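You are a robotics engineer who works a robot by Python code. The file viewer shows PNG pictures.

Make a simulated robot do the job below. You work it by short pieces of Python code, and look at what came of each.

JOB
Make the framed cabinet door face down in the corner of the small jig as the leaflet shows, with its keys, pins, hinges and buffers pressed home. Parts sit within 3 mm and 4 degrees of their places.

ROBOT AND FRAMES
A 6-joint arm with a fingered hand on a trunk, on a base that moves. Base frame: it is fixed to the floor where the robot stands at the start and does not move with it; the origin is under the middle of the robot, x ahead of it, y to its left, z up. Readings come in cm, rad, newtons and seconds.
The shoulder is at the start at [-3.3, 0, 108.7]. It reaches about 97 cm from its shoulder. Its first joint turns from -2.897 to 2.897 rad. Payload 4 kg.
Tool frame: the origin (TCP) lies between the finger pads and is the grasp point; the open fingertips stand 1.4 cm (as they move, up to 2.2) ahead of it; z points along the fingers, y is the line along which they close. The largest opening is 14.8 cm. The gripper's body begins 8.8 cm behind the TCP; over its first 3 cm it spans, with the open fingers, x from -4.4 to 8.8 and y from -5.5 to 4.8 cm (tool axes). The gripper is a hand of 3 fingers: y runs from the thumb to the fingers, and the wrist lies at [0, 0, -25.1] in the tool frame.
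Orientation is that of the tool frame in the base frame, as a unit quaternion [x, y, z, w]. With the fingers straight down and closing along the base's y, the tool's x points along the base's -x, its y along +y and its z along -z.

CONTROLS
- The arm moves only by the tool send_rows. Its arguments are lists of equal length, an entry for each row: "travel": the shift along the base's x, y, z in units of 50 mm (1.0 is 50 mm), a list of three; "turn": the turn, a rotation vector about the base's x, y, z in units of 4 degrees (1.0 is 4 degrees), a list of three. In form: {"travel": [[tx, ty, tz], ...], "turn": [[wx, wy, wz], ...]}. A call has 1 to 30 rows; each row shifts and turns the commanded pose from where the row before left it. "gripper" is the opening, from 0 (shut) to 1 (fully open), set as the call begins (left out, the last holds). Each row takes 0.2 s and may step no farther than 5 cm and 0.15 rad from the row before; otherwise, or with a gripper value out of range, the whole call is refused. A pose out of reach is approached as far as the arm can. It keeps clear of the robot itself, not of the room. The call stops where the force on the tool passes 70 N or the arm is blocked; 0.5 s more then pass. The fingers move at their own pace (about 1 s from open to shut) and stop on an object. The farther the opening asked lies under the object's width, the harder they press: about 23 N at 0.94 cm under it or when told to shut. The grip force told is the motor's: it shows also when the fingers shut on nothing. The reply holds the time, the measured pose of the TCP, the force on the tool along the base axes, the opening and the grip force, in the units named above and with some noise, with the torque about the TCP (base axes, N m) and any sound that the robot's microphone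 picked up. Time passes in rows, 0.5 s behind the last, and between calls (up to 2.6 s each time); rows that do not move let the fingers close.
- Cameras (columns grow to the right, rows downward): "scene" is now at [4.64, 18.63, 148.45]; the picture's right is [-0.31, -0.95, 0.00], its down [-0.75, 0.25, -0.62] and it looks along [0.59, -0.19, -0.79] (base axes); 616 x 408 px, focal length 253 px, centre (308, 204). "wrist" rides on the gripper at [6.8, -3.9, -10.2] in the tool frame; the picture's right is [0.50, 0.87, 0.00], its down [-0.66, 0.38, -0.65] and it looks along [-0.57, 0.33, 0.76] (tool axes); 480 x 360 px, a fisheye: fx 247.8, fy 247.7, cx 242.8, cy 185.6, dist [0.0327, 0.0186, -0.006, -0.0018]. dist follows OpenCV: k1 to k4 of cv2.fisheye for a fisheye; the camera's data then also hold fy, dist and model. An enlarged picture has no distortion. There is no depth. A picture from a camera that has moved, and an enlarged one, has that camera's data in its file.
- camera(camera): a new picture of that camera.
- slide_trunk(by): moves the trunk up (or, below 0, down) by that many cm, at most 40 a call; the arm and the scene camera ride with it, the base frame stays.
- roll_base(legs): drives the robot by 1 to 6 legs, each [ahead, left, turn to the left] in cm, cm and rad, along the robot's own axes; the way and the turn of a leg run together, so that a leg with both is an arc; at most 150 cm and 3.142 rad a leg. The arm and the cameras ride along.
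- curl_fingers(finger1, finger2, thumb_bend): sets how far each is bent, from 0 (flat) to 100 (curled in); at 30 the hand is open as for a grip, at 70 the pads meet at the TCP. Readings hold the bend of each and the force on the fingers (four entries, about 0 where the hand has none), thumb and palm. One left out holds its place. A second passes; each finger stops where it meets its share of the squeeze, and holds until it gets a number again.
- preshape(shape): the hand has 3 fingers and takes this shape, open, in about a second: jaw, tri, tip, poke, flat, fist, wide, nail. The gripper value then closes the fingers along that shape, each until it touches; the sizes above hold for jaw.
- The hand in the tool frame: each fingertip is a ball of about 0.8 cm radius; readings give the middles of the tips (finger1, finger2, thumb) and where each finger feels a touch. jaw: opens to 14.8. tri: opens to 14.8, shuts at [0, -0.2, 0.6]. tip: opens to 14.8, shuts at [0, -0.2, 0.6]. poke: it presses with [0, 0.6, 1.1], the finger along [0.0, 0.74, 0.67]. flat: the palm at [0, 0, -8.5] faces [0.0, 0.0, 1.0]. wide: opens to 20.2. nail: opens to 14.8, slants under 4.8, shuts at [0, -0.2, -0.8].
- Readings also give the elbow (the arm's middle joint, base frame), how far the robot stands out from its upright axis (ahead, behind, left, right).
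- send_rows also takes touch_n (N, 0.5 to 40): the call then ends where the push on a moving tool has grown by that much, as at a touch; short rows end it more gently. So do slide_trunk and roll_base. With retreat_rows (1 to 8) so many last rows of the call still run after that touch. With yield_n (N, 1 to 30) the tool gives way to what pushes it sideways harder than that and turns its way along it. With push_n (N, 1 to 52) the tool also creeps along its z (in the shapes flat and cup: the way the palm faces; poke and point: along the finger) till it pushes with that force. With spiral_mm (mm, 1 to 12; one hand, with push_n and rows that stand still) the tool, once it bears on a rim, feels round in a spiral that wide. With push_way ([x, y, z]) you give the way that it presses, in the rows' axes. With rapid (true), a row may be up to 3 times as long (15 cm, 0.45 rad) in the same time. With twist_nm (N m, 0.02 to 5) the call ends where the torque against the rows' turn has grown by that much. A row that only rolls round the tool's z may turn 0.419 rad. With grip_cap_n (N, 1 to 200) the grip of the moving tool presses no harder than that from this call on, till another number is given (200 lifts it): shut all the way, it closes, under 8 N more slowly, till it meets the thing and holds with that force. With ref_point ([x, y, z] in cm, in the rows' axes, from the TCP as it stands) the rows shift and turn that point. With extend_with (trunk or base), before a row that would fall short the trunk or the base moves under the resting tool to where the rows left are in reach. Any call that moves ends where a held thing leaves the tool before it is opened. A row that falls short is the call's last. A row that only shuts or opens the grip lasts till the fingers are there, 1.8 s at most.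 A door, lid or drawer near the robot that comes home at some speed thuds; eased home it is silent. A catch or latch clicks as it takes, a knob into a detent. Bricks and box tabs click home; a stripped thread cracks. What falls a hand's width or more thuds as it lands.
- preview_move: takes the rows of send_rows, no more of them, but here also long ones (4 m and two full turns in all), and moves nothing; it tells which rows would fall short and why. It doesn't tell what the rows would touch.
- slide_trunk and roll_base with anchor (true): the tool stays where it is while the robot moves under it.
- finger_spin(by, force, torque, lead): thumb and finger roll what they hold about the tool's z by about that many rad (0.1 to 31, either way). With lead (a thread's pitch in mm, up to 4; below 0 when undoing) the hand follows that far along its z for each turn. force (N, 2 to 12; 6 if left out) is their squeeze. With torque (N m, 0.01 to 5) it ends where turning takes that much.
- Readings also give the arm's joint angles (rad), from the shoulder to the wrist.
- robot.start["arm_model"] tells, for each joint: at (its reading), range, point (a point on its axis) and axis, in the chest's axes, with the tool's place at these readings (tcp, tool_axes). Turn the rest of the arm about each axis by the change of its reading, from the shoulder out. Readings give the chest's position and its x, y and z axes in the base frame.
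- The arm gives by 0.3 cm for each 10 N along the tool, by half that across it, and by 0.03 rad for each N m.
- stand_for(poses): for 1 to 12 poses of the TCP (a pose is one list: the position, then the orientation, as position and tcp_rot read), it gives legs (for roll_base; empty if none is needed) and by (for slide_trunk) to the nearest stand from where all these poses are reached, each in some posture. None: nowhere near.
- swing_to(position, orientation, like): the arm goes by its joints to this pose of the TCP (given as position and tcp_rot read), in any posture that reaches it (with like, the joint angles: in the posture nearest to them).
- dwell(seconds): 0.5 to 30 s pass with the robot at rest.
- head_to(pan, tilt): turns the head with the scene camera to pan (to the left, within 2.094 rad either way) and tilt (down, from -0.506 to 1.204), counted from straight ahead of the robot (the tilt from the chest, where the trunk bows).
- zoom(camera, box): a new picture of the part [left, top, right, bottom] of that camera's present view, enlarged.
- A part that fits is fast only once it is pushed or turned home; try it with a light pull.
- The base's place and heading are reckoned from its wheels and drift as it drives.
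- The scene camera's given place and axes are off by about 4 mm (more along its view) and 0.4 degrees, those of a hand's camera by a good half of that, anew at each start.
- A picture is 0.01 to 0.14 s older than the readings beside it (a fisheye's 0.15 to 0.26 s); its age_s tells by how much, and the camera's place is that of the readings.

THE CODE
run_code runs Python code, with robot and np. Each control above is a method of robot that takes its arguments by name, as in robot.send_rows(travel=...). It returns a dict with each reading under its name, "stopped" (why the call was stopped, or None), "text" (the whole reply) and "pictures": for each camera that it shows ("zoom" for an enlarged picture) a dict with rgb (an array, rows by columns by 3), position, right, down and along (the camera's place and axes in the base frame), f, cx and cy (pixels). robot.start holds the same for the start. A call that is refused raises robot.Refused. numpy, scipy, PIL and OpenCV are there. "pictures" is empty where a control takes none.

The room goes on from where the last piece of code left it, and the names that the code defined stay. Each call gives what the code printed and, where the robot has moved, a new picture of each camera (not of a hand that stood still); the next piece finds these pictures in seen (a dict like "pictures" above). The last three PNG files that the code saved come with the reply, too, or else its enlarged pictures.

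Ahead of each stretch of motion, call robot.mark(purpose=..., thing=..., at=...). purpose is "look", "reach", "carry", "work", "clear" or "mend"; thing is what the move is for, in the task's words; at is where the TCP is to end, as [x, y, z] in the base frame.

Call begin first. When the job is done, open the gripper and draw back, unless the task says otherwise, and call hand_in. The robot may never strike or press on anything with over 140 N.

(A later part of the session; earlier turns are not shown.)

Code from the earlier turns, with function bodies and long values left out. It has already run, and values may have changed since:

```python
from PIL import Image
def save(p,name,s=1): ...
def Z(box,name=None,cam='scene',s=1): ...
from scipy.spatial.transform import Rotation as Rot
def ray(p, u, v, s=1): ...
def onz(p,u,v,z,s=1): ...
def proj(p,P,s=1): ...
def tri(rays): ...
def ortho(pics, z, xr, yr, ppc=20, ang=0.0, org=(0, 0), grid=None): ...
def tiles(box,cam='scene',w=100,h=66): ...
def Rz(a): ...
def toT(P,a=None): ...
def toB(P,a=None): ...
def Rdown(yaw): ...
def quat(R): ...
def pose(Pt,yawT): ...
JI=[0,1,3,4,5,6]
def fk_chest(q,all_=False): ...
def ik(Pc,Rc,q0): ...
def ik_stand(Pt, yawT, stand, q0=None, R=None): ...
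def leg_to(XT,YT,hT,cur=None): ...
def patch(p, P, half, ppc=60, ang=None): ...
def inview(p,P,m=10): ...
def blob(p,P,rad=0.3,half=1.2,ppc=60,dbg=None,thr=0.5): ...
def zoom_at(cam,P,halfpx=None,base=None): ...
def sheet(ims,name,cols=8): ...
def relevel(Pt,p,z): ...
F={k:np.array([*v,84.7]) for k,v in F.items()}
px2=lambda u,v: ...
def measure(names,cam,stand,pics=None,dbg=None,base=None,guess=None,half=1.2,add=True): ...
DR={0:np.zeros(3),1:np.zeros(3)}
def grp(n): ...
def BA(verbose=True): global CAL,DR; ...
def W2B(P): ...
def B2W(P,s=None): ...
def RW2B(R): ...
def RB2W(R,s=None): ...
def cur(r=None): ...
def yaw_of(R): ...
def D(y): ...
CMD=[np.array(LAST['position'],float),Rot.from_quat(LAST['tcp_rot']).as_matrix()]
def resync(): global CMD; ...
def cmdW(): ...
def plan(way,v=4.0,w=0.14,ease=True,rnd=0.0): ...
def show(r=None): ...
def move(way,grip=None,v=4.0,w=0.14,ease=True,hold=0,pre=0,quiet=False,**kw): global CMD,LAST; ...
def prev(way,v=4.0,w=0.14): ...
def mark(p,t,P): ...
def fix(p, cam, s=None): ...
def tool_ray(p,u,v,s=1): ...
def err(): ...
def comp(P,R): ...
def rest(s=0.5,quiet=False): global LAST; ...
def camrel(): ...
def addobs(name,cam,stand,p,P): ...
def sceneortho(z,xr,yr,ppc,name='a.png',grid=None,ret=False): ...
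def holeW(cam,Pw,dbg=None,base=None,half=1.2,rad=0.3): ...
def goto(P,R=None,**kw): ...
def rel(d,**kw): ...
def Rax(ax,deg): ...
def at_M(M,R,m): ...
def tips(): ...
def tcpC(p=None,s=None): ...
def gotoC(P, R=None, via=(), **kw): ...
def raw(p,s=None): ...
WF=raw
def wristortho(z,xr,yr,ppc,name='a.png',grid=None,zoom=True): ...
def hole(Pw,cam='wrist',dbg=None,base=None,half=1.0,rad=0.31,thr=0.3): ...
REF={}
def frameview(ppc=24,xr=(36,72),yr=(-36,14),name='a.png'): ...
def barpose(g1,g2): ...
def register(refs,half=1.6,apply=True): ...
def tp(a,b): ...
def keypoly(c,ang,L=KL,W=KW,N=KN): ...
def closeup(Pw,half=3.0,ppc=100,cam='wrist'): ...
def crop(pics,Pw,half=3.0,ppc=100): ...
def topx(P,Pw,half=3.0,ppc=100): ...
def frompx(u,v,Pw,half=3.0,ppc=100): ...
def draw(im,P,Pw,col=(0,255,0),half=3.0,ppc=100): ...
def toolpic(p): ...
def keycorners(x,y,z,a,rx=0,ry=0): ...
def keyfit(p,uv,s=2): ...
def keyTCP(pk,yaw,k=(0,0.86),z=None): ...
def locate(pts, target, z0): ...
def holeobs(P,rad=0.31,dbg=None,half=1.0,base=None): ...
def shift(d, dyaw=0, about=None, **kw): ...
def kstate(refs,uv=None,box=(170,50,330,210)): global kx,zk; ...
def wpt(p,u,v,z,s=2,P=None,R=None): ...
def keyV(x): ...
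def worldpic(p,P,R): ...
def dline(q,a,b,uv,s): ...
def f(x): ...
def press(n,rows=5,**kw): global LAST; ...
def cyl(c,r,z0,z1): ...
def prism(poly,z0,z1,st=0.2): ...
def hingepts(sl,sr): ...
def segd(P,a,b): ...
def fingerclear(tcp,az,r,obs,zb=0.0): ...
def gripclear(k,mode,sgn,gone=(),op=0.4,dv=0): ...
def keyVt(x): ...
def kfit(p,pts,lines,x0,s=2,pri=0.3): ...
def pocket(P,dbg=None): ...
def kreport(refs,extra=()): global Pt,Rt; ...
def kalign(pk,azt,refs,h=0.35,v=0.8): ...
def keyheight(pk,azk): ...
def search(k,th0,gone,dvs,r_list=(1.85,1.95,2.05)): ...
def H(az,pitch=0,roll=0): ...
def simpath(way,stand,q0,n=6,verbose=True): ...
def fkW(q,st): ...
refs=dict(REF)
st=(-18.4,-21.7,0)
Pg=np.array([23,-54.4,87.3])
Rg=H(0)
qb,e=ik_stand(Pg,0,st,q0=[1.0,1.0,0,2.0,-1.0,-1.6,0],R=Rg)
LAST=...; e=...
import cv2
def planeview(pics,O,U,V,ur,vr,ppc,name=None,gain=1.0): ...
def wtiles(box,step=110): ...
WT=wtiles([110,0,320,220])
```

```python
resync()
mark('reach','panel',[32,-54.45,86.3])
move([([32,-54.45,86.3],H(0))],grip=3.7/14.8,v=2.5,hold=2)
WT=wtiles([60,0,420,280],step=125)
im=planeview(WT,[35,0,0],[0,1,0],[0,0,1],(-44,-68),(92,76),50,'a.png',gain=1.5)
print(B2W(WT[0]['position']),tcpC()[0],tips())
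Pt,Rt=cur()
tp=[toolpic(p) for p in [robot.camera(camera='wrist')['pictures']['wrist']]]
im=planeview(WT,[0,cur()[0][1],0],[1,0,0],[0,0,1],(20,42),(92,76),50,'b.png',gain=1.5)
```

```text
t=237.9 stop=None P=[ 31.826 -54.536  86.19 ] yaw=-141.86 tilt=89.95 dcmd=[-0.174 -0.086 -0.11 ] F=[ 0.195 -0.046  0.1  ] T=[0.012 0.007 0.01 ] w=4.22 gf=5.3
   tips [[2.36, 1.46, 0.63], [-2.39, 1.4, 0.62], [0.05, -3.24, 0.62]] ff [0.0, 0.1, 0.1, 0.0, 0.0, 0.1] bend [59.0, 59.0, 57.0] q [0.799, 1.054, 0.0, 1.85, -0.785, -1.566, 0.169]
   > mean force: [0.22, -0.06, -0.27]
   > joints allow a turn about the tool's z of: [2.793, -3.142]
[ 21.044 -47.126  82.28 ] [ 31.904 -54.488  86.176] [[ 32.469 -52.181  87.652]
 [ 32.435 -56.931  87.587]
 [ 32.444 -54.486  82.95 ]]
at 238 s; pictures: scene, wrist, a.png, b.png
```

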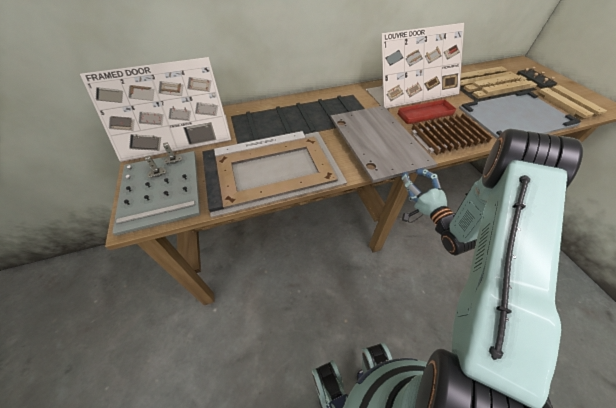

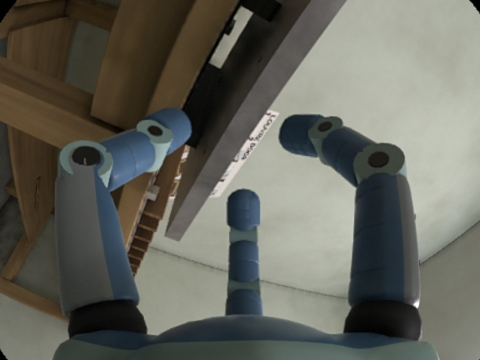

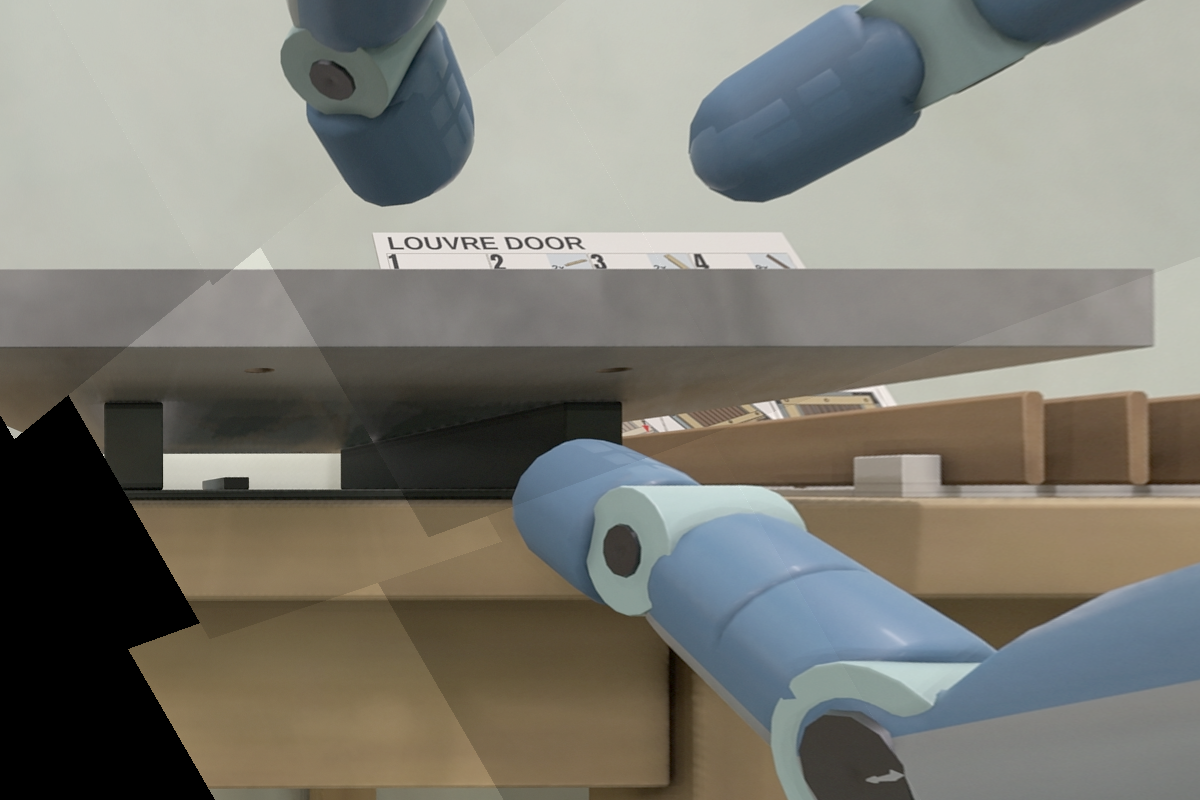

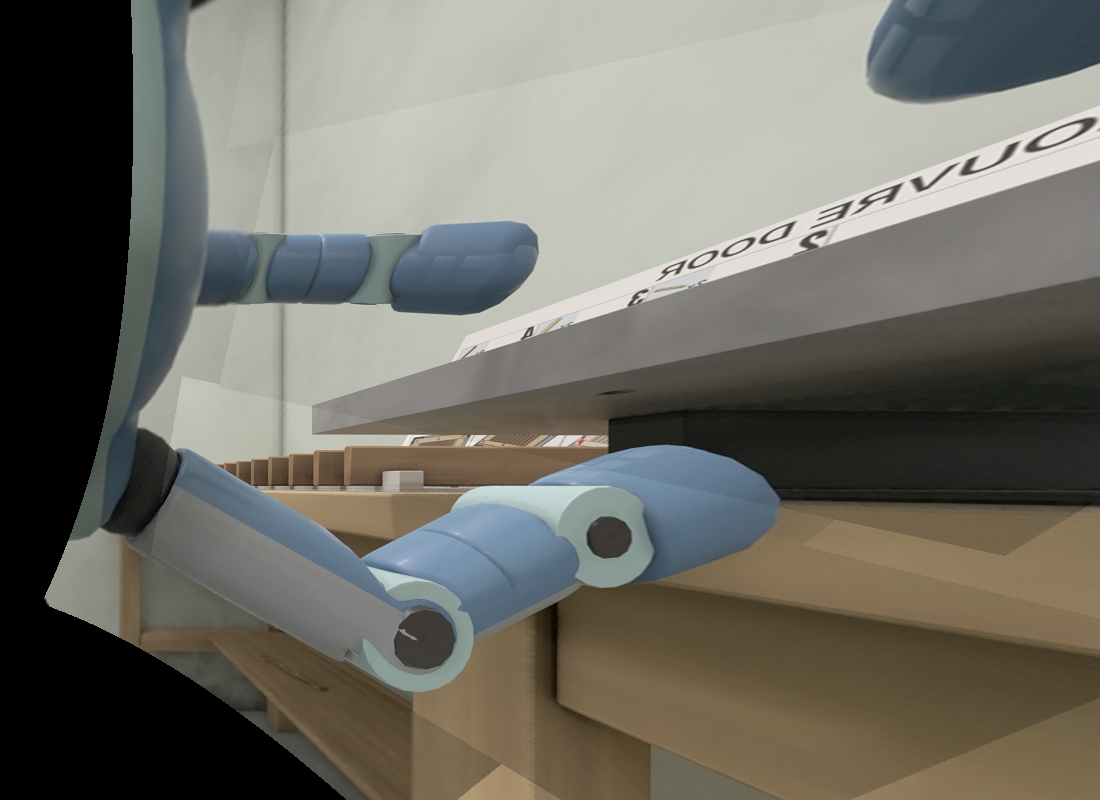

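```python
rest(0.5)
mark('reach','panel',[38.1,-54.45,86.35])
move([([34,-54.45,86.45],H(0)),([38.15,-54.45,86.4],H(0))],v=2.0,touch_n=4,hold=1)
WT=wtiles([60,0,420,280],step=125)
im=planeview(WT,[0,cur()[0][1],0],[1,0,0],[0,0,1],(27,45),(91,77),60,'b.png',gain=1.5)
print(tips())
```

```text
t=238.4 stop=None P=[ 31.824 -54.546  86.2  ] yaw=-141.86 tilt=89.95 dcmd=[-0.176 -0.096 -0.1  ] F=[0.218 0.051 0.1  ] T=[-0.005 -0.019  0.01 ] w=3.66 gf=0.1
   tips [[2.09, 1.18, 0.62], [-2.14, 1.16, 0.61], [0.03, -2.73, 0.62]] ff [0.1, 0.0, 0.1, 0.0, 0.0, 0.0] bend [61.0, 61.0, 59.0] q [0.799, 1.054, 0.0, 1.85, -0.785, -1.566, 0.169]
   > mean force: [-0.54, 0.17, -0.07]
t=241.4 stop=None P=[ 38.213 -54.571  86.32 ] yaw=-141.86 tilt=89.95 dcmd=[ 0.063 -0.121 -0.08 ] F=[ 0.875 -0.209  0.7  ] T=[0.022 0.005 0.   ] w=3.69 gf=0.0
   tips [[2.25, 1.24, 0.69], [-2.33, 1.32, 0.57], [-0.04, -2.68, 0.53]] ff [0.0, 0.0, 0.0, 0.2, 0.0, 0.0] bend [60.0, 60.0, 60.0] q [0.714, 1.075, 0.0, 1.696, -0.707, -1.45, 0.241]
   > joints allow a turn about the tool's z of: [2.618, -3.142]
[[ 38.915 -52.326  87.562]
 [ 38.772 -56.905  87.637]
 [ 38.74  -54.611  83.639]]
at 241 s; pictures: scene, wrist, b.png
```

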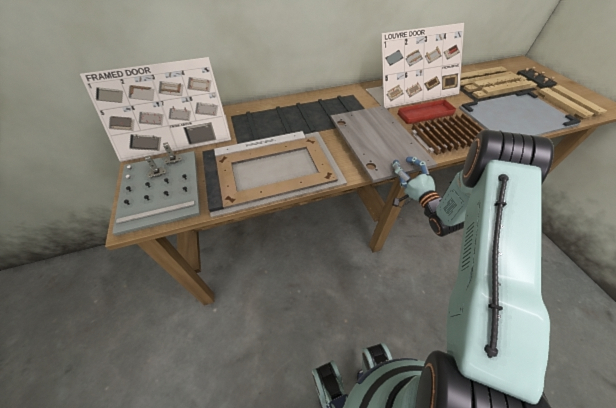

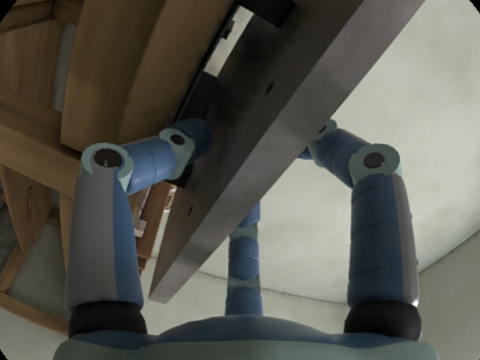

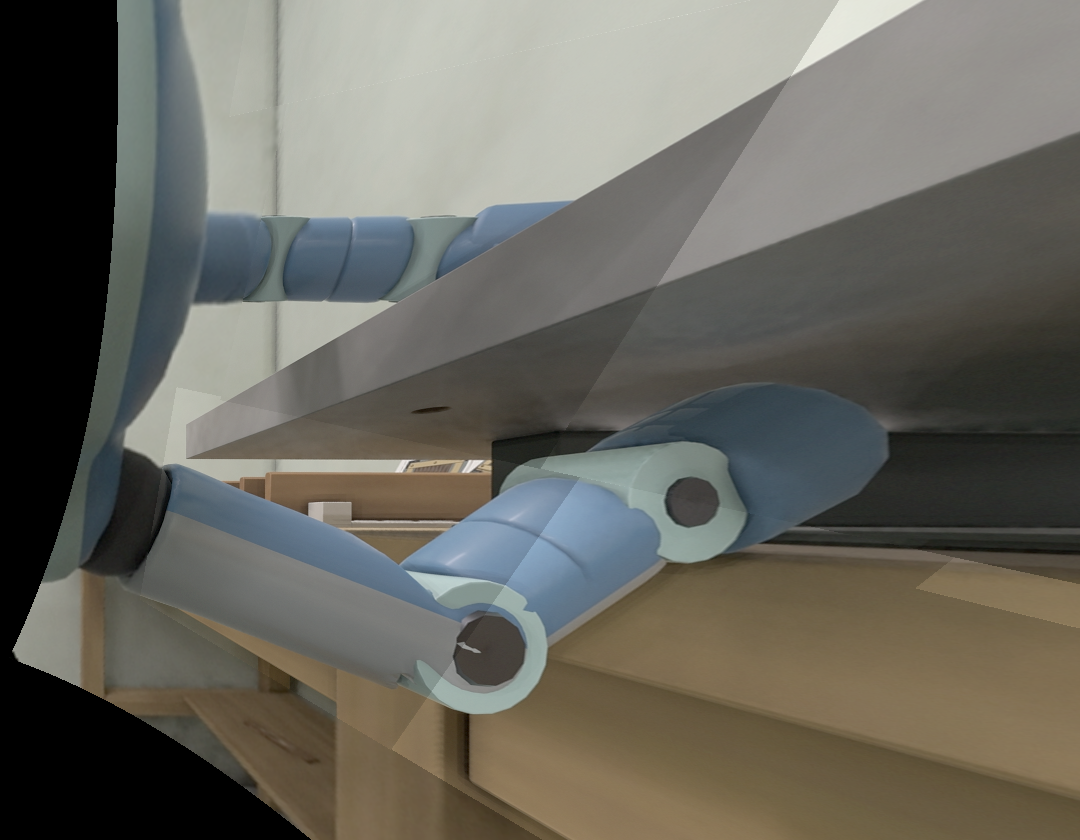

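```python
mark('work','panel',[38.15,-54.45,86.8])
move([],grip=0.0,hold=6,grip_cap_n=12)
move([([38.15,-54.45,86.9],H(0))],v=0.3,hold=6)
WT=wtiles([60,0,420,280],step=125)
im=planeview(WT,[0,cur()[0][1],0],[1,0,0],[0,0,1],(27,45),(91,77),60,'b.png',gain=1.5)
print(tips())
```

```text
t=243.3 stop=None P=[ 38.24  -54.588  86.34 ] yaw=-141.86 tilt=89.95 dcmd=[ 0.09  -0.138 -0.06 ] F=[ 0.421 -0.82   1.8  ] T=[-0.003  0.032 -0.01 ] w=1.66 gf=11.7
   tips [[0.72, 0.68, 0.3], [-0.6, 0.59, 0.4], [0.01, -1.9, 0.57]] ff [7.4, 8.5, 0.1, 0.1, 12.8, 0.0] bend [70.0, 70.0, 64.0] q [0.712, 1.075, 0.0, 1.696, -0.707, -1.449, 0.241]
   > mean force: [0.41, -0.21, 0.31]
   > touch: [[0.58, 0.18, 0.37], [-0.65, 0.24, 0.35], [-0.08, -1.35, 0.52]]
   > joints allow a turn about the tool's z of: [2.618, -3.142]
t=245.2 stop=None P=[ 38.286 -54.568  86.77 ] yaw=-115.24 tilt=89.84 dcmd=[ 0.136 -0.118 -0.13 ] F=[-1.019  0.038 -4.9  ] T=[-0.006  0.104  0.03 ] w=1.74 gf=11.8
   tips [[0.83, 0.34, 0.29], [-0.72, 0.5, 0.38], [-0.03, -2.19, 0.66]] ff [6.6, 7.3, 0.0, 0.0, 18.2, 0.1] bend [70.0, 71.0, 63.0] q [0.714, 1.063, 0.0, 1.707, -0.709, -1.445, 0.243]
   > mean force: [-0.55, 0.03, -4.8]
   > touch: [[0.83, -0.16, 0.24], [-0.59, -0.23, 0.36], [0.05, -1.81, 0.65]]
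   > joints allow a turn about the tool's z of: [2.618, -3.142]
[[ 38.579 -53.739  87.11 ]
 [ 38.665 -55.29   87.268]
 [ 38.939 -54.597  84.578]]
at 245 s; pictures: scene, wrist, b.png
```

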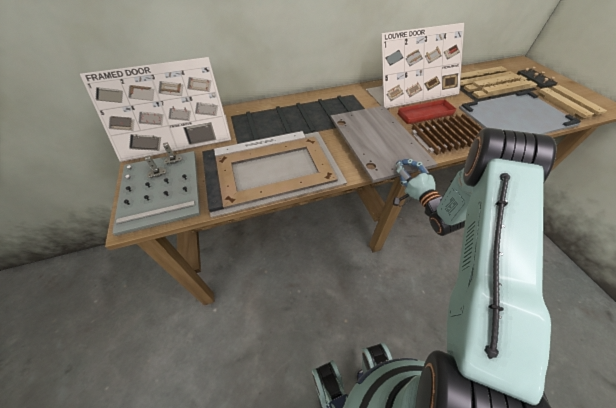

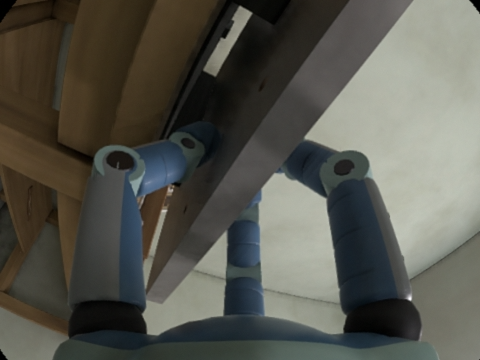

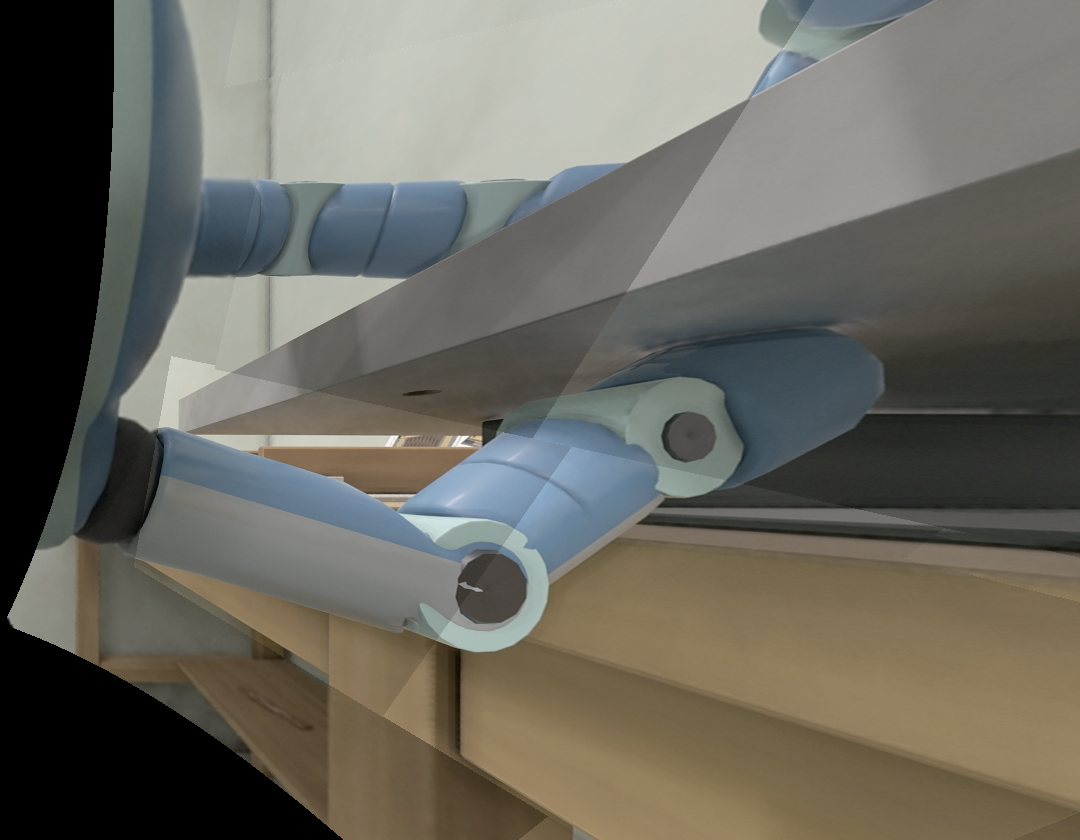

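```python
mark('work','panel',[32.4,-54.45,86.4])
move([([33.2,-54.45,86.9],H(0)),([32.35,-54.45,86.4],H(0))],v=1.2,hold=2)
for k in ['pB1','pB2','pBb','pH2','pF2','pH1','pF1','pA1','pA2']:
    h_=hole(F[k]+[-5.85,0,0],'scene',half=1.2)
    if h_ is not None: print(k,h_-F[k])
```

```text
t=247.1 stop=None P=[ 32.4   -54.457  86.6  ] yaw=38.14 tilt=90.15 dcmd=[ 0.05  -0.007  0.2  ] F=[4.304 1.233 1.2  ] T=[ 0.037 -0.019  0.   ] w=1.74 gf=12.5
   tips [[0.73, 0.4, 0.36], [-0.72, 0.5, 0.38], [0.0, -2.04, 0.66]] ff [7.8, 8.5, 0.1, 0.0, 14.3, 0.1] bend [70.0, 71.0, 63.0] q [0.794, 1.049, 0.0, 1.841, -0.778, -1.557, 0.176]
   > mean force: [3.8, 1.69, 1.43]
   > touch: [[0.78, -0.09, 0.4], [-0.72, -0.11, 0.4], [-0.05, -1.68, 0.61]]
   > joints allow a turn about the tool's z of: [2.793, -3.142]
pB1 [-5.636  0.052  0.   ]
pBb [-5.68   0.086  0.   ]
pH2 [-5.594 -0.004  0.   ]
pF2 [-5.712  0.029  0.   ]
pH1 [-5.618 -0.098  0.   ]
pF1 [-5.777 -0.09   0.   ]
pA1 [-5.676 -0.17   0.   ]
pA2 [-5.766 -0.168  0.   ]
at 247 s; pictures: scene, wrist, 1358_zoom.png, 1360_zoom.png, 1362_zoom.png
```

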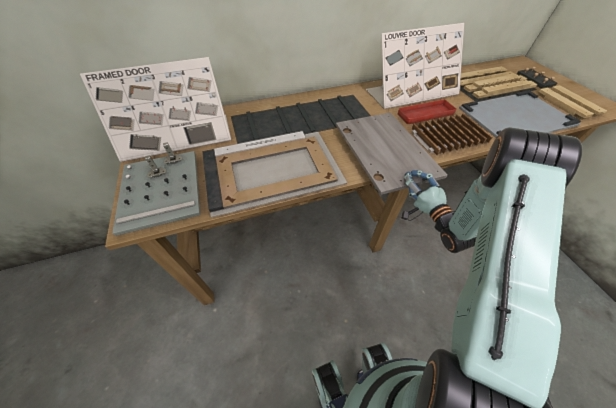

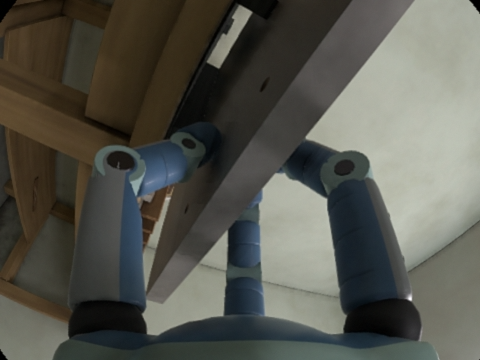

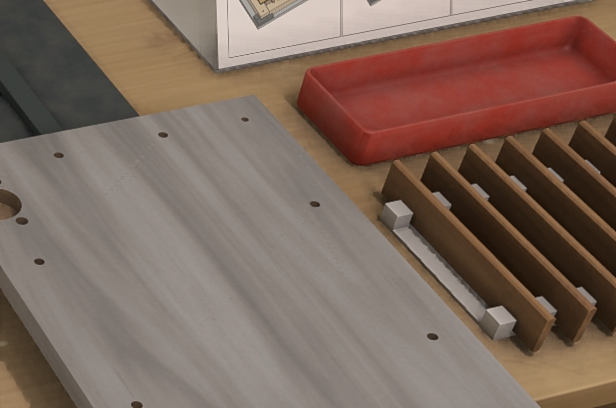

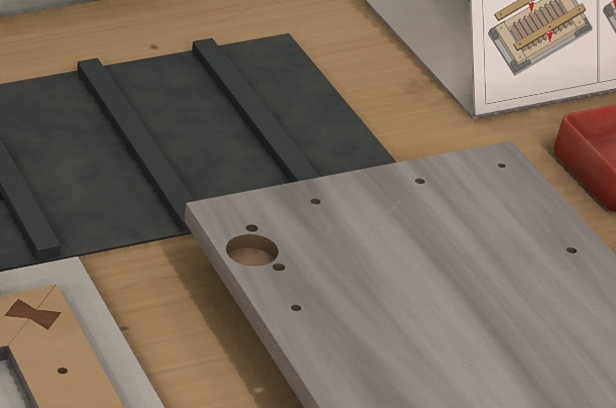

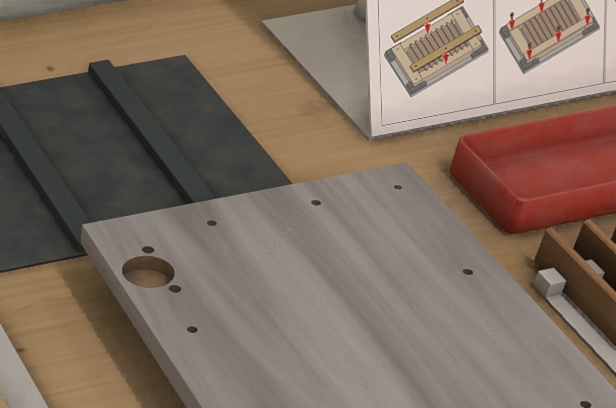

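```python
mark('reach','panel',[37.8,-54.45,86.4])
move([([32.45,-54.45,86.35],H(0))],grip=3.9/14.8,hold=2,quiet=True)
move([([37.0,-54.45,86.4],H(0)),([37.9,-54.45,86.4],H(0))],v=0.5,touch_n=2.5,ease=False)
WT=wtiles([60,0,420,330],step=125)
im=planeview(WT,[0,cur()[0][1],0],[1,0,0],[0,0,1],(27,45),(91,77),60,'b.png',gain=1.5)
Z([395,150,480,215],'a.png',s=2)
```

```text
t=250.7 stop=None P=[ 37.838 -54.461  86.48 ] yaw=38.14 tilt=90.05 dcmd=[-0.062 -0.011  0.08 ] F=[0.241 0.148 0.   ] T=[ 0.029 -0.007  0.02 ] w=3.92 gf=0.0
   tips [[2.33, 1.42, 0.61], [-2.39, 1.4, 0.57], [-0.05, -2.75, 0.65]] ff [0.0, 0.0, 0.0, 0.1, 0.0, 0.1] bend [59.0, 59.0, 60.0] q [0.716, 1.072, 0.0, 1.709, -0.709, -1.457, 0.236]
   > joints allow a turn about the tool's z of: [2.618, -3.142]
at 251 s; pictures: scene, wrist, b.png, a.png
```

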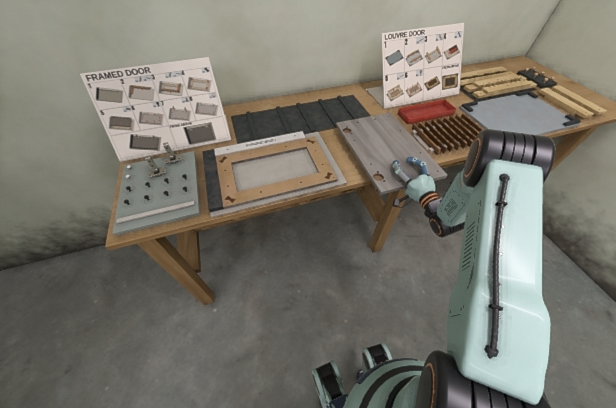

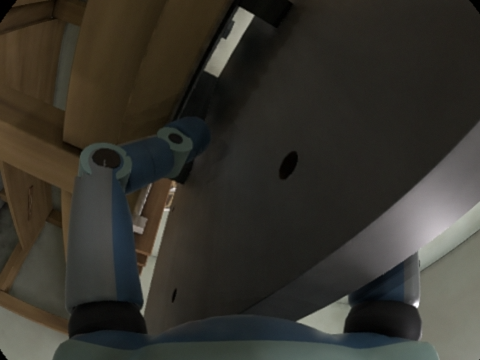

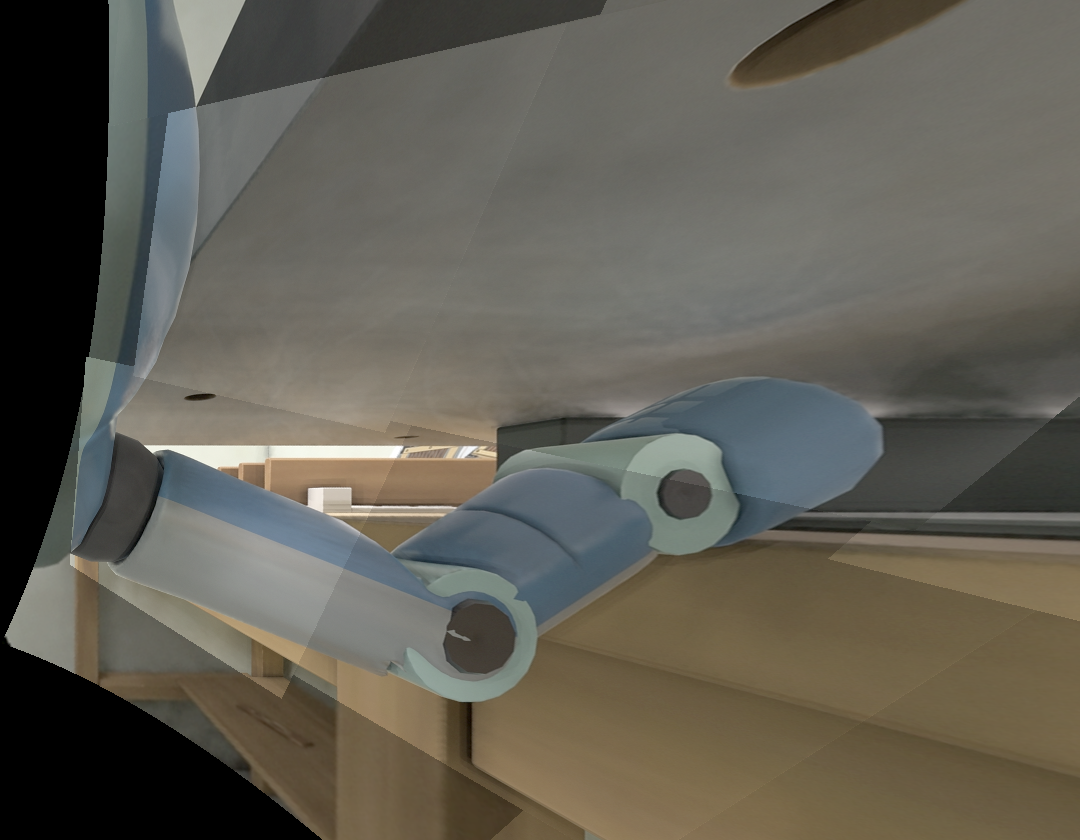

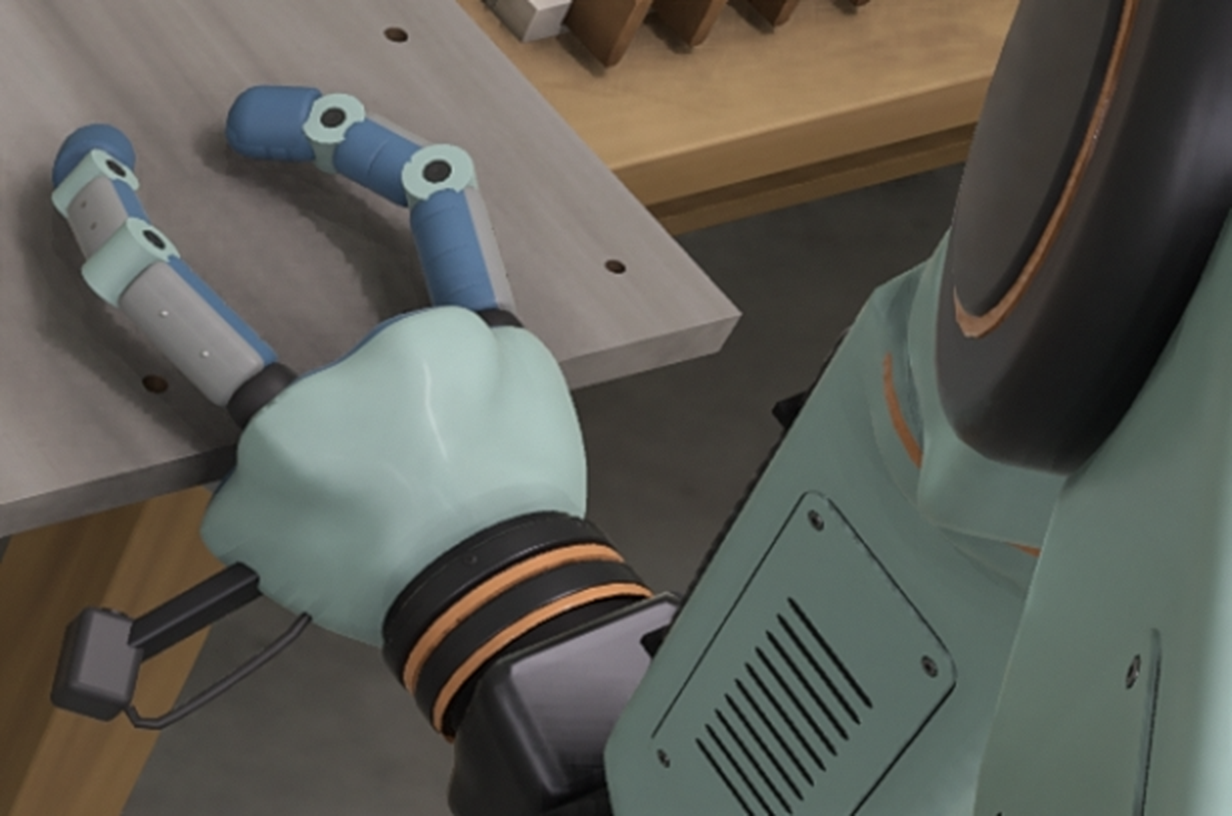

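```python
mark('reach','panel',[38.05,-54.45,86.35])
move([([38.1,-54.45,86.3],H(0))],hold=6,grip=0.0,grip_cap_n=200)
```

```text
t=252.6 stop=None P=[ 38.051 -54.389  86.4  ] yaw=38.14 tilt=90.05 dcmd=[-0.049  0.061  0.1  ] F=[-0.055  0.63   2.8  ] T=[ 0.008 -0.053 -0.01 ] w=1.49 gf=23.5
   tips [[0.62, 0.73, 0.73], [-1.25, 0.81, 0.53], [-0.01, -1.93, 0.62]] ff [5.0, 2.5, 0.0, 0.0, 4.4, 1.2] bend [69.0, 67.0, 63.0] q [0.712, 1.075, 0.0, 1.702, -0.705, -1.456, 0.237]
   > mean force: [-0.76, 0.09, 0.8]
   > touch: [[0.57, 0.07, 0.68], [-1.28, 0.15, 0.49], [0.02, -1.43, 0.58]]
   > joints allow a turn about the tool's z of: [2.618, -3.142]
at 253 s; pictures: scene, wrist
```

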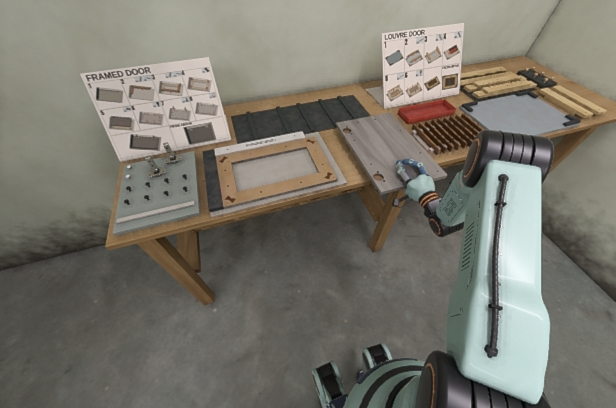

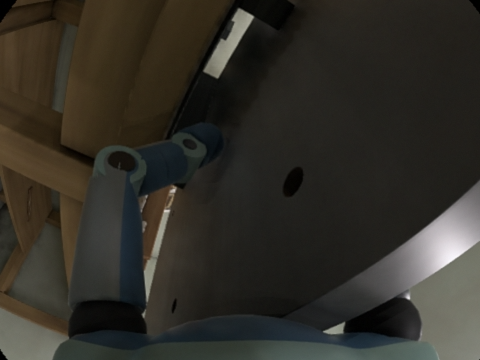

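```python
PALM=np.array([0,-0.5,-8.5])
Pp=np.array([38.1,-54.45,86.3])+H(0)@PALM
R1=H(0,6);P1=at_M(Pp+[0,0,0.7],R1,PALM);print(P1)
mark('carry','panel',P1)
move([(P1,R1)],v=0.35,w=0.03,hold=5,pre=1)
WT=wtiles([60,0,420,330],step=125)
im=planeview(WT,[45,0,0],[0,1,0],[0,0,1],(-42,-72),(91,77),40,'b.png',gain=1.8)
Z([330,100,480,215],'a.png',s=2)
```

```text
[ 38.001 -54.45   87.886]
t=255.8 stop=None P=[ 37.945 -54.271  87.84 ] yaw=90.45 tilt=95.43 dcmd=[-0.056  0.179 -0.046] F=[-0.07  -0.292 -9.6  ] T=[-0.007  0.876  0.01 ] w=1.69 gf=23.2
   tips [[0.33, 0.43, 0.43], [-0.69, 0.38, 0.3], [0.01, -2.02, 0.7]] ff [2.6, 2.8, 0.0, 0.0, 32.4, 0.7] bend [72.0, 71.0, 62.0] q [0.71, 1.094, 0.0, 1.688, -0.681, -1.55, 0.232]
   > mean force: [-0.33, 0.14, -9.3]
   > touch: [[3.26, 1.15, -8.64], [-3.23, 1.06, -8.71], [0.0, -1.73, 0.69]]
   > joints allow a turn about the tool's z of: [2.793, -3.142]
at 256 s; pictures: scene, wrist, b.png, a.png
```

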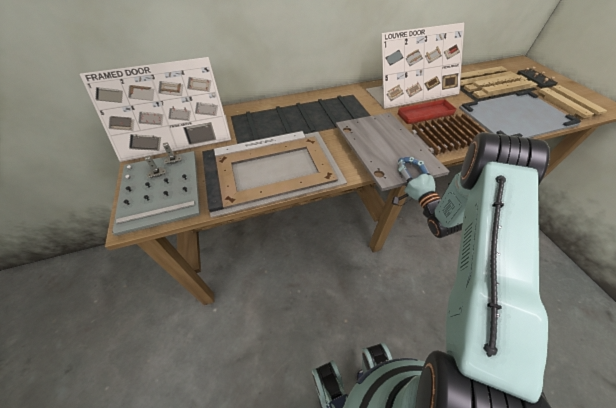

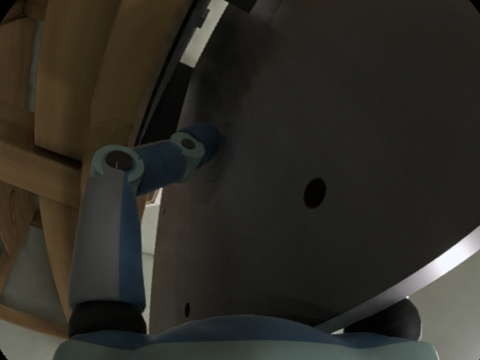

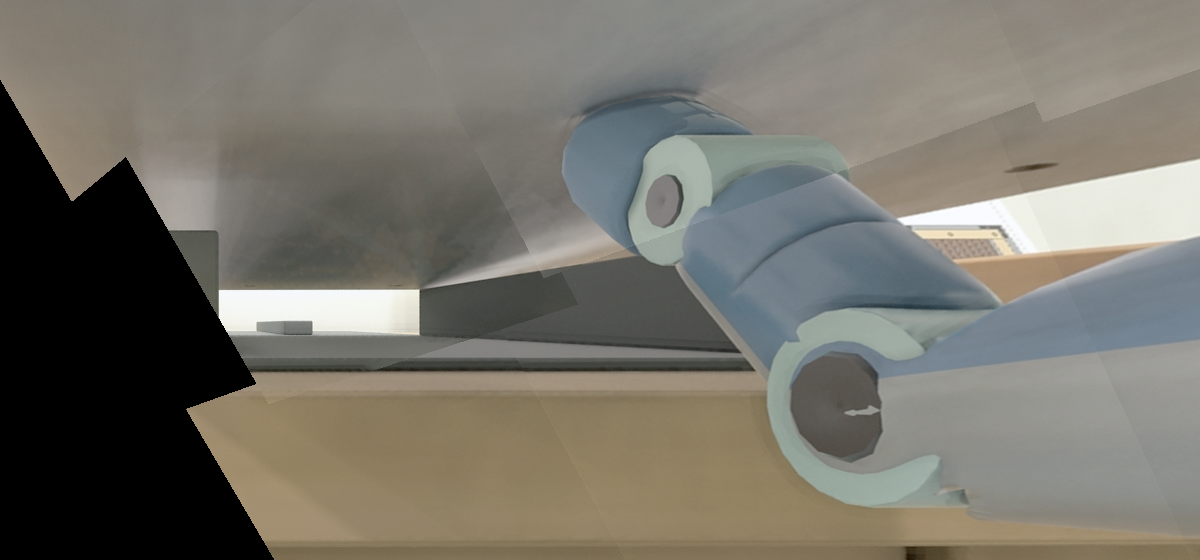

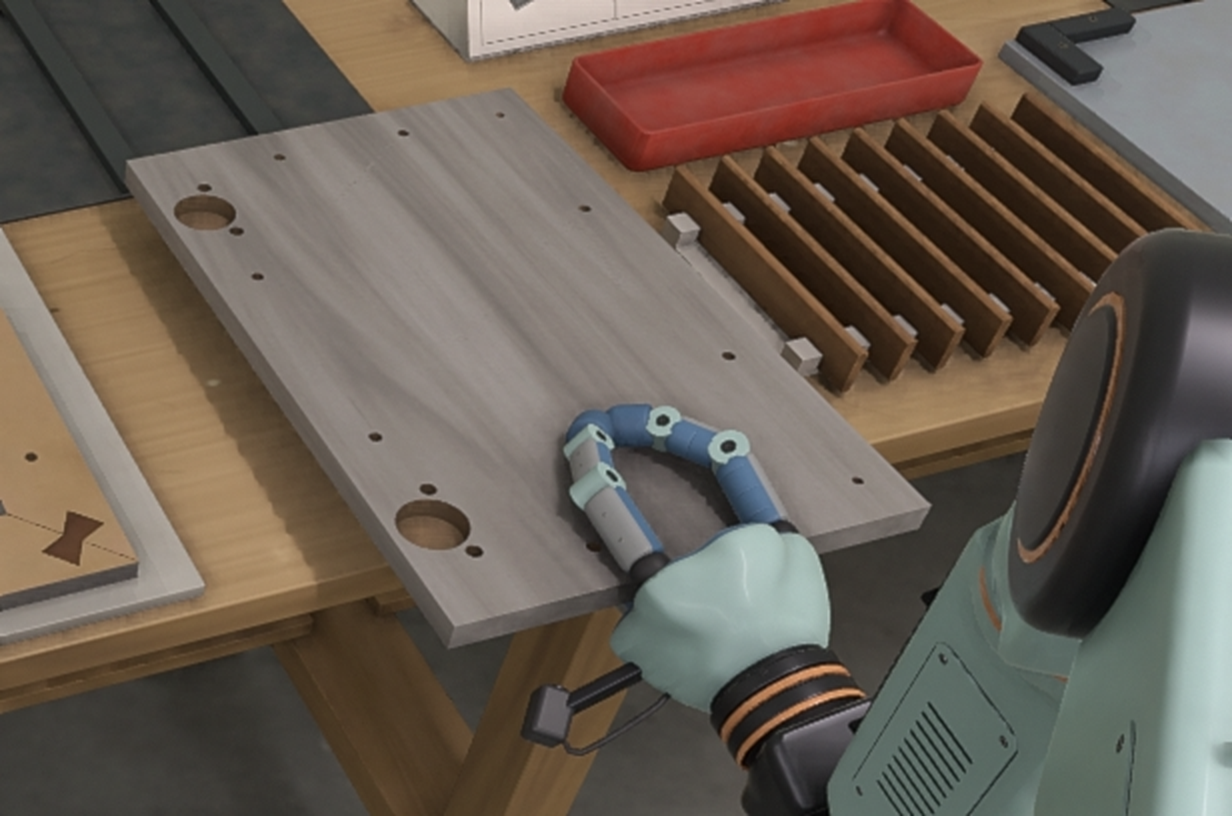

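```python
R1=H(0,10.3);P1=at_M(Pp+[0,0,0.8],R1,PALM);print(P1)
mark('carry','panel',P1)
move([(P1,R1)],v=0.35,w=0.025,hold=5)
WT=wtiles([60,0,420,330],step=125)
im=planeview(WT,[45,0,0],[0,1,0],[0,0,1],(-42,-72),(91,77),40,'b.png',gain=1.8)
Z([330,100,480,215],'a.png',s=2)
```

```text
[ 37.874 -54.45   88.612]
t=257.9 stop=None P=[ 37.892 -54.32   88.45 ] yaw=90.23 tilt=99.36 dcmd=[ 0.019  0.13  -0.162] F=[  0.148  -0.241 -10.1  ] T=[-0.     1.162  0.   ] w=1.75 gf=23.1
   tips [[0.31, 0.38, 0.39], [-0.65, 0.27, 0.27], [-0.03, -2.31, 0.61]] ff [4.2, 3.9, 0.1, 0.0, 34.1, 0.1] bend [72.0, 71.0, 62.0] q [0.707, 1.121, 0.0, 1.667, -0.661, -1.62, 0.229]
   > mean force: [-0.12, -0.18, -10.38]
   > touch: [[3.26, 1.11, -8.59], [-3.38, 1.07, -8.61], [0.05, -1.84, 0.62]]
   > joints allow a turn about the tool's z of: [2.793, -3.142]
at 258 s; pictures: scene, wrist, b.png, a.png
```

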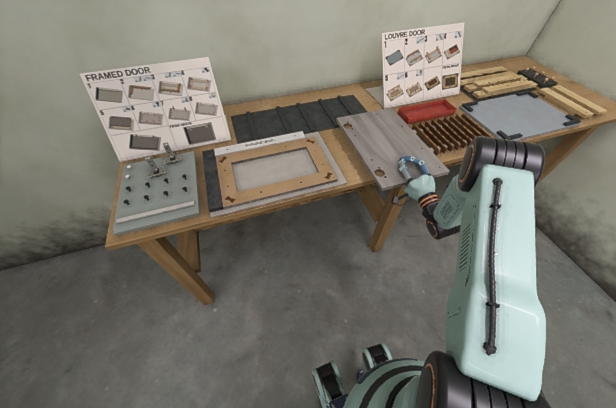

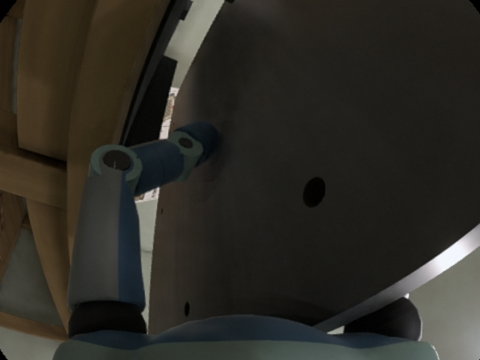

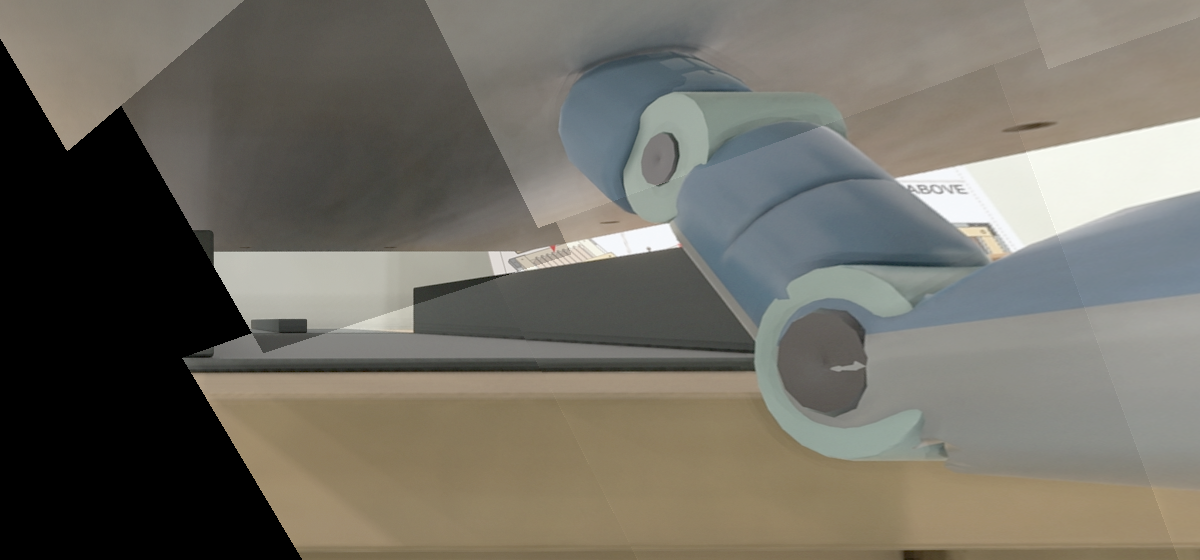

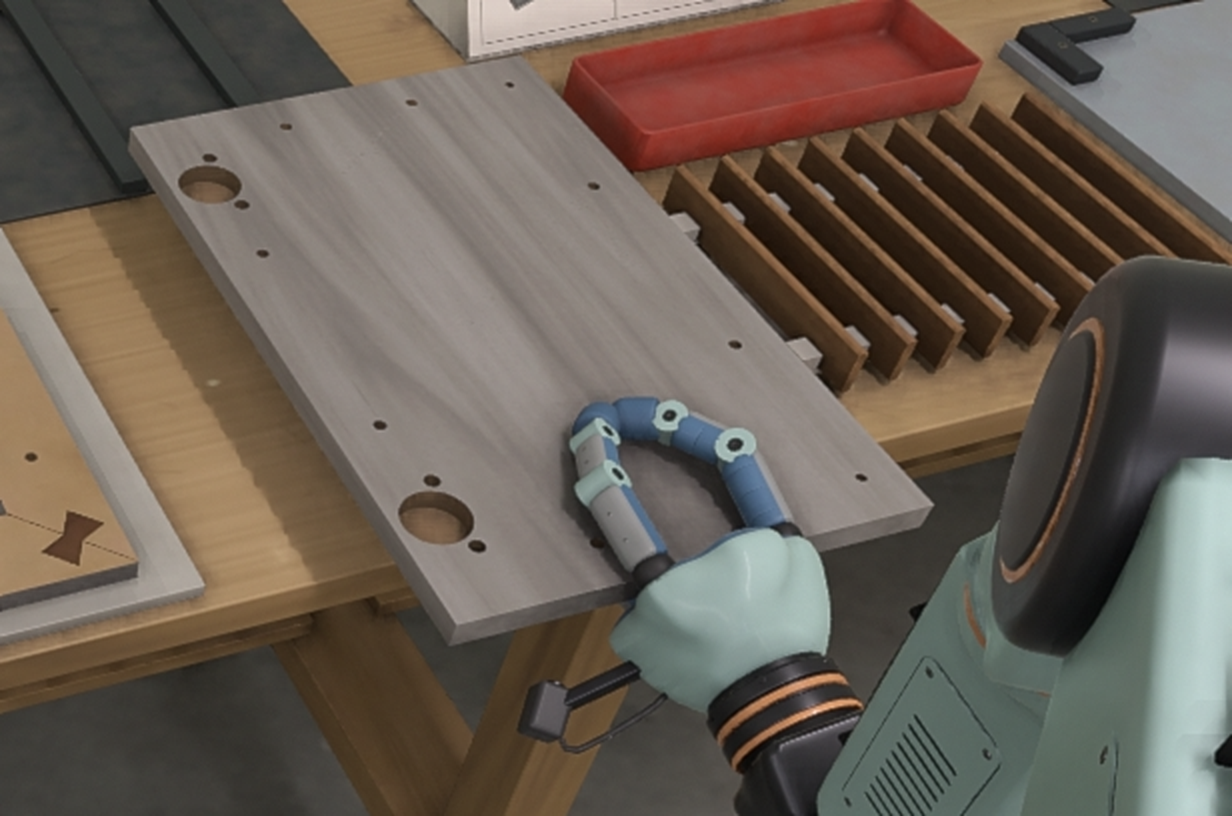

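```python
def rows_of(poses):
    tr=[];tu=[];P0,R0=CMD
    for P,R in poses:
        P=W2B(P);R=RW2B(R)
        tr.append(((P-P0)/5).tolist());tu.append((np.degrees(Rot.from_matrix(R@R0.T).as_rotvec())/4).tolist());P0,R0=P,R
    return tr,tu,P0,R0
def run_poses(poses,hold=0,quiet=False,**kw):
    global LAST,CMD
    tr,tu,P,R=rows_of(poses)
    LAST=robot.send_rows(travel=tr+[[0,0,0]]*hold,turn=tu+[[0,0,0]]*hold,**kw);CMD=[P,R]
    if not quiet: show()
    if LAST['stopped']: resync()
    return LAST
P0_,R0_=cmdW();P2=np.array([36.5,-12.45,88.3])
N_=24;ss=(1-np.cos(np.pi*np.arange(1,N_+1)/N_))/2
poses=[(P0_*(1-s)+P2*s+np.array([1.5,0,0.3])*np.sin(np.pi*s),H(-50*s,10.3)) for s in ss]
tr,tu,_,_=rows_of(poses);print(robot.preview_move(travel=tr,turn=tu)['text'])
q=np.array(LAST['joint angles'])
for P,R in poses[1::2]:
    q,e=ik_stand(P,0,st,q0=q,R=R);print(np.round(P,1),np.round(q[JI],2),round(e,2))
```

```text
every row is in reach
fingertips at the last pose, as now bent (base frame): [[39.6, -3.9, 88.6], [39.0, -4.6, 88.6], [40.0, -4.5, 86.1]]
[ 37.9 -53.7  88.6] [ 0.69  1.12  1.71 -0.64 -1.66  0.2 ] 0.0
[ 38.1 -51.6  88.7] [ 0.64  1.1   1.78 -0.55 -1.68  0.16] 0.0
[ 38.3 -48.3  88.7] [ 0.55  1.07  1.87 -0.39 -1.72  0.1 ] 0.0
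[ 38.6 -44.   88.7] [ 0.41  1.05  1.95 -0.17 -1.77  0.06] 0.0
[ 38.7 -38.9  88.8] [ 0.23  1.03  2.01  0.1  -1.81  0.04] 0.0
[ 38.7 -33.5  88.8] [ 0.04  1.03  2.01  0.41 -1.81  0.03] 0.0
[ 38.4 -28.   88.7] [-0.15  1.04  1.97  0.7  -1.78 -0.  ] 0.0
[ 37.9 -23.   88.6] [-0.31  1.05  1.88  0.94 -1.76 -0.07] 0.0
[ 37.4 -18.6  88.5] [-0.42  1.08  1.77  1.13 -1.75 -0.16] 0.0
[ 36.9 -15.3  88.4] [-0.5   1.11  1.67  1.25 -1.76 -0.23] 0.0
[ 36.6 -13.2  88.3] [-0.54  1.13  1.6   1.32 -1.77 -0.29] 0.0
[ 36.5 -12.4  88.3] [-0.55  1.14  1.57  1.35 -1.78 -0.31] 0.0
at 258 s; pictures: scene, wrist
```

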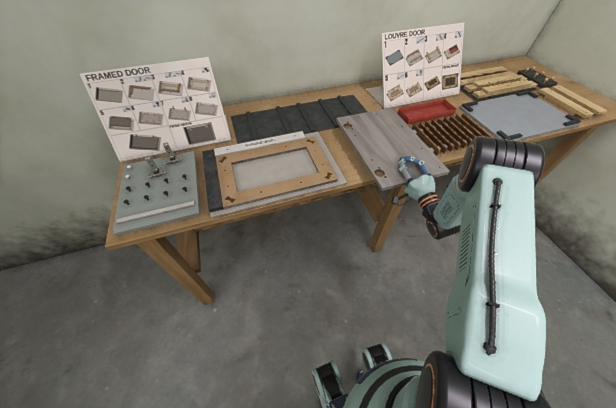

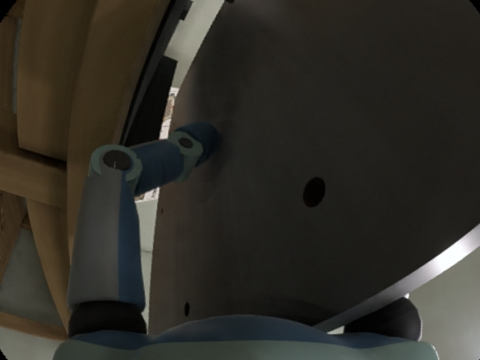

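```python
poses=[(P0_*(1-s)+P2*s+np.array([0.3,0,0.2])*np.sin(np.pi*s),H(-50*s,10.3)) for s in ss]
mark('carry','panel',P2)
run_poses(poses,hold=2)
Z([190,110,400,260],'a.png',s=2)
WT=wtiles([0,0,420,330],step=140)
save(WT[0],'b.png',2)
```

```text
t=263.3 stop=None P=[ 36.573 -12.293  88.39 ] yaw=39.40 tilt=100.31 dcmd=[0.073 0.157 0.09 ] F=[ -0.918  -0.398 -10.6  ] T=[0.904 0.73  0.03 ] w=1.72 gf=23.2
   tips [[0.28, 0.18, 0.45], [-0.65, 0.27, 0.27], [-0.03, -2.31, 0.61]] ff [4.6, 4.3, 0.0, 0.0, 33.9, 0.1] bend [72.0, 71.0, 62.0] q [-0.543, 1.145, 0.0, 1.555, 1.333, -1.772, -0.319]
   > mean force: [0.09, 0.11, -10.32]
   > touch: [[3.41, 1.12, -8.54], [-3.26, 1.09, -8.43], [0.04, -1.85, 0.8]]
   > joints allow a turn about the tool's z of: [3.316, -2.618]
at 263 s; pictures: scene, wrist, a.png, b.png
```

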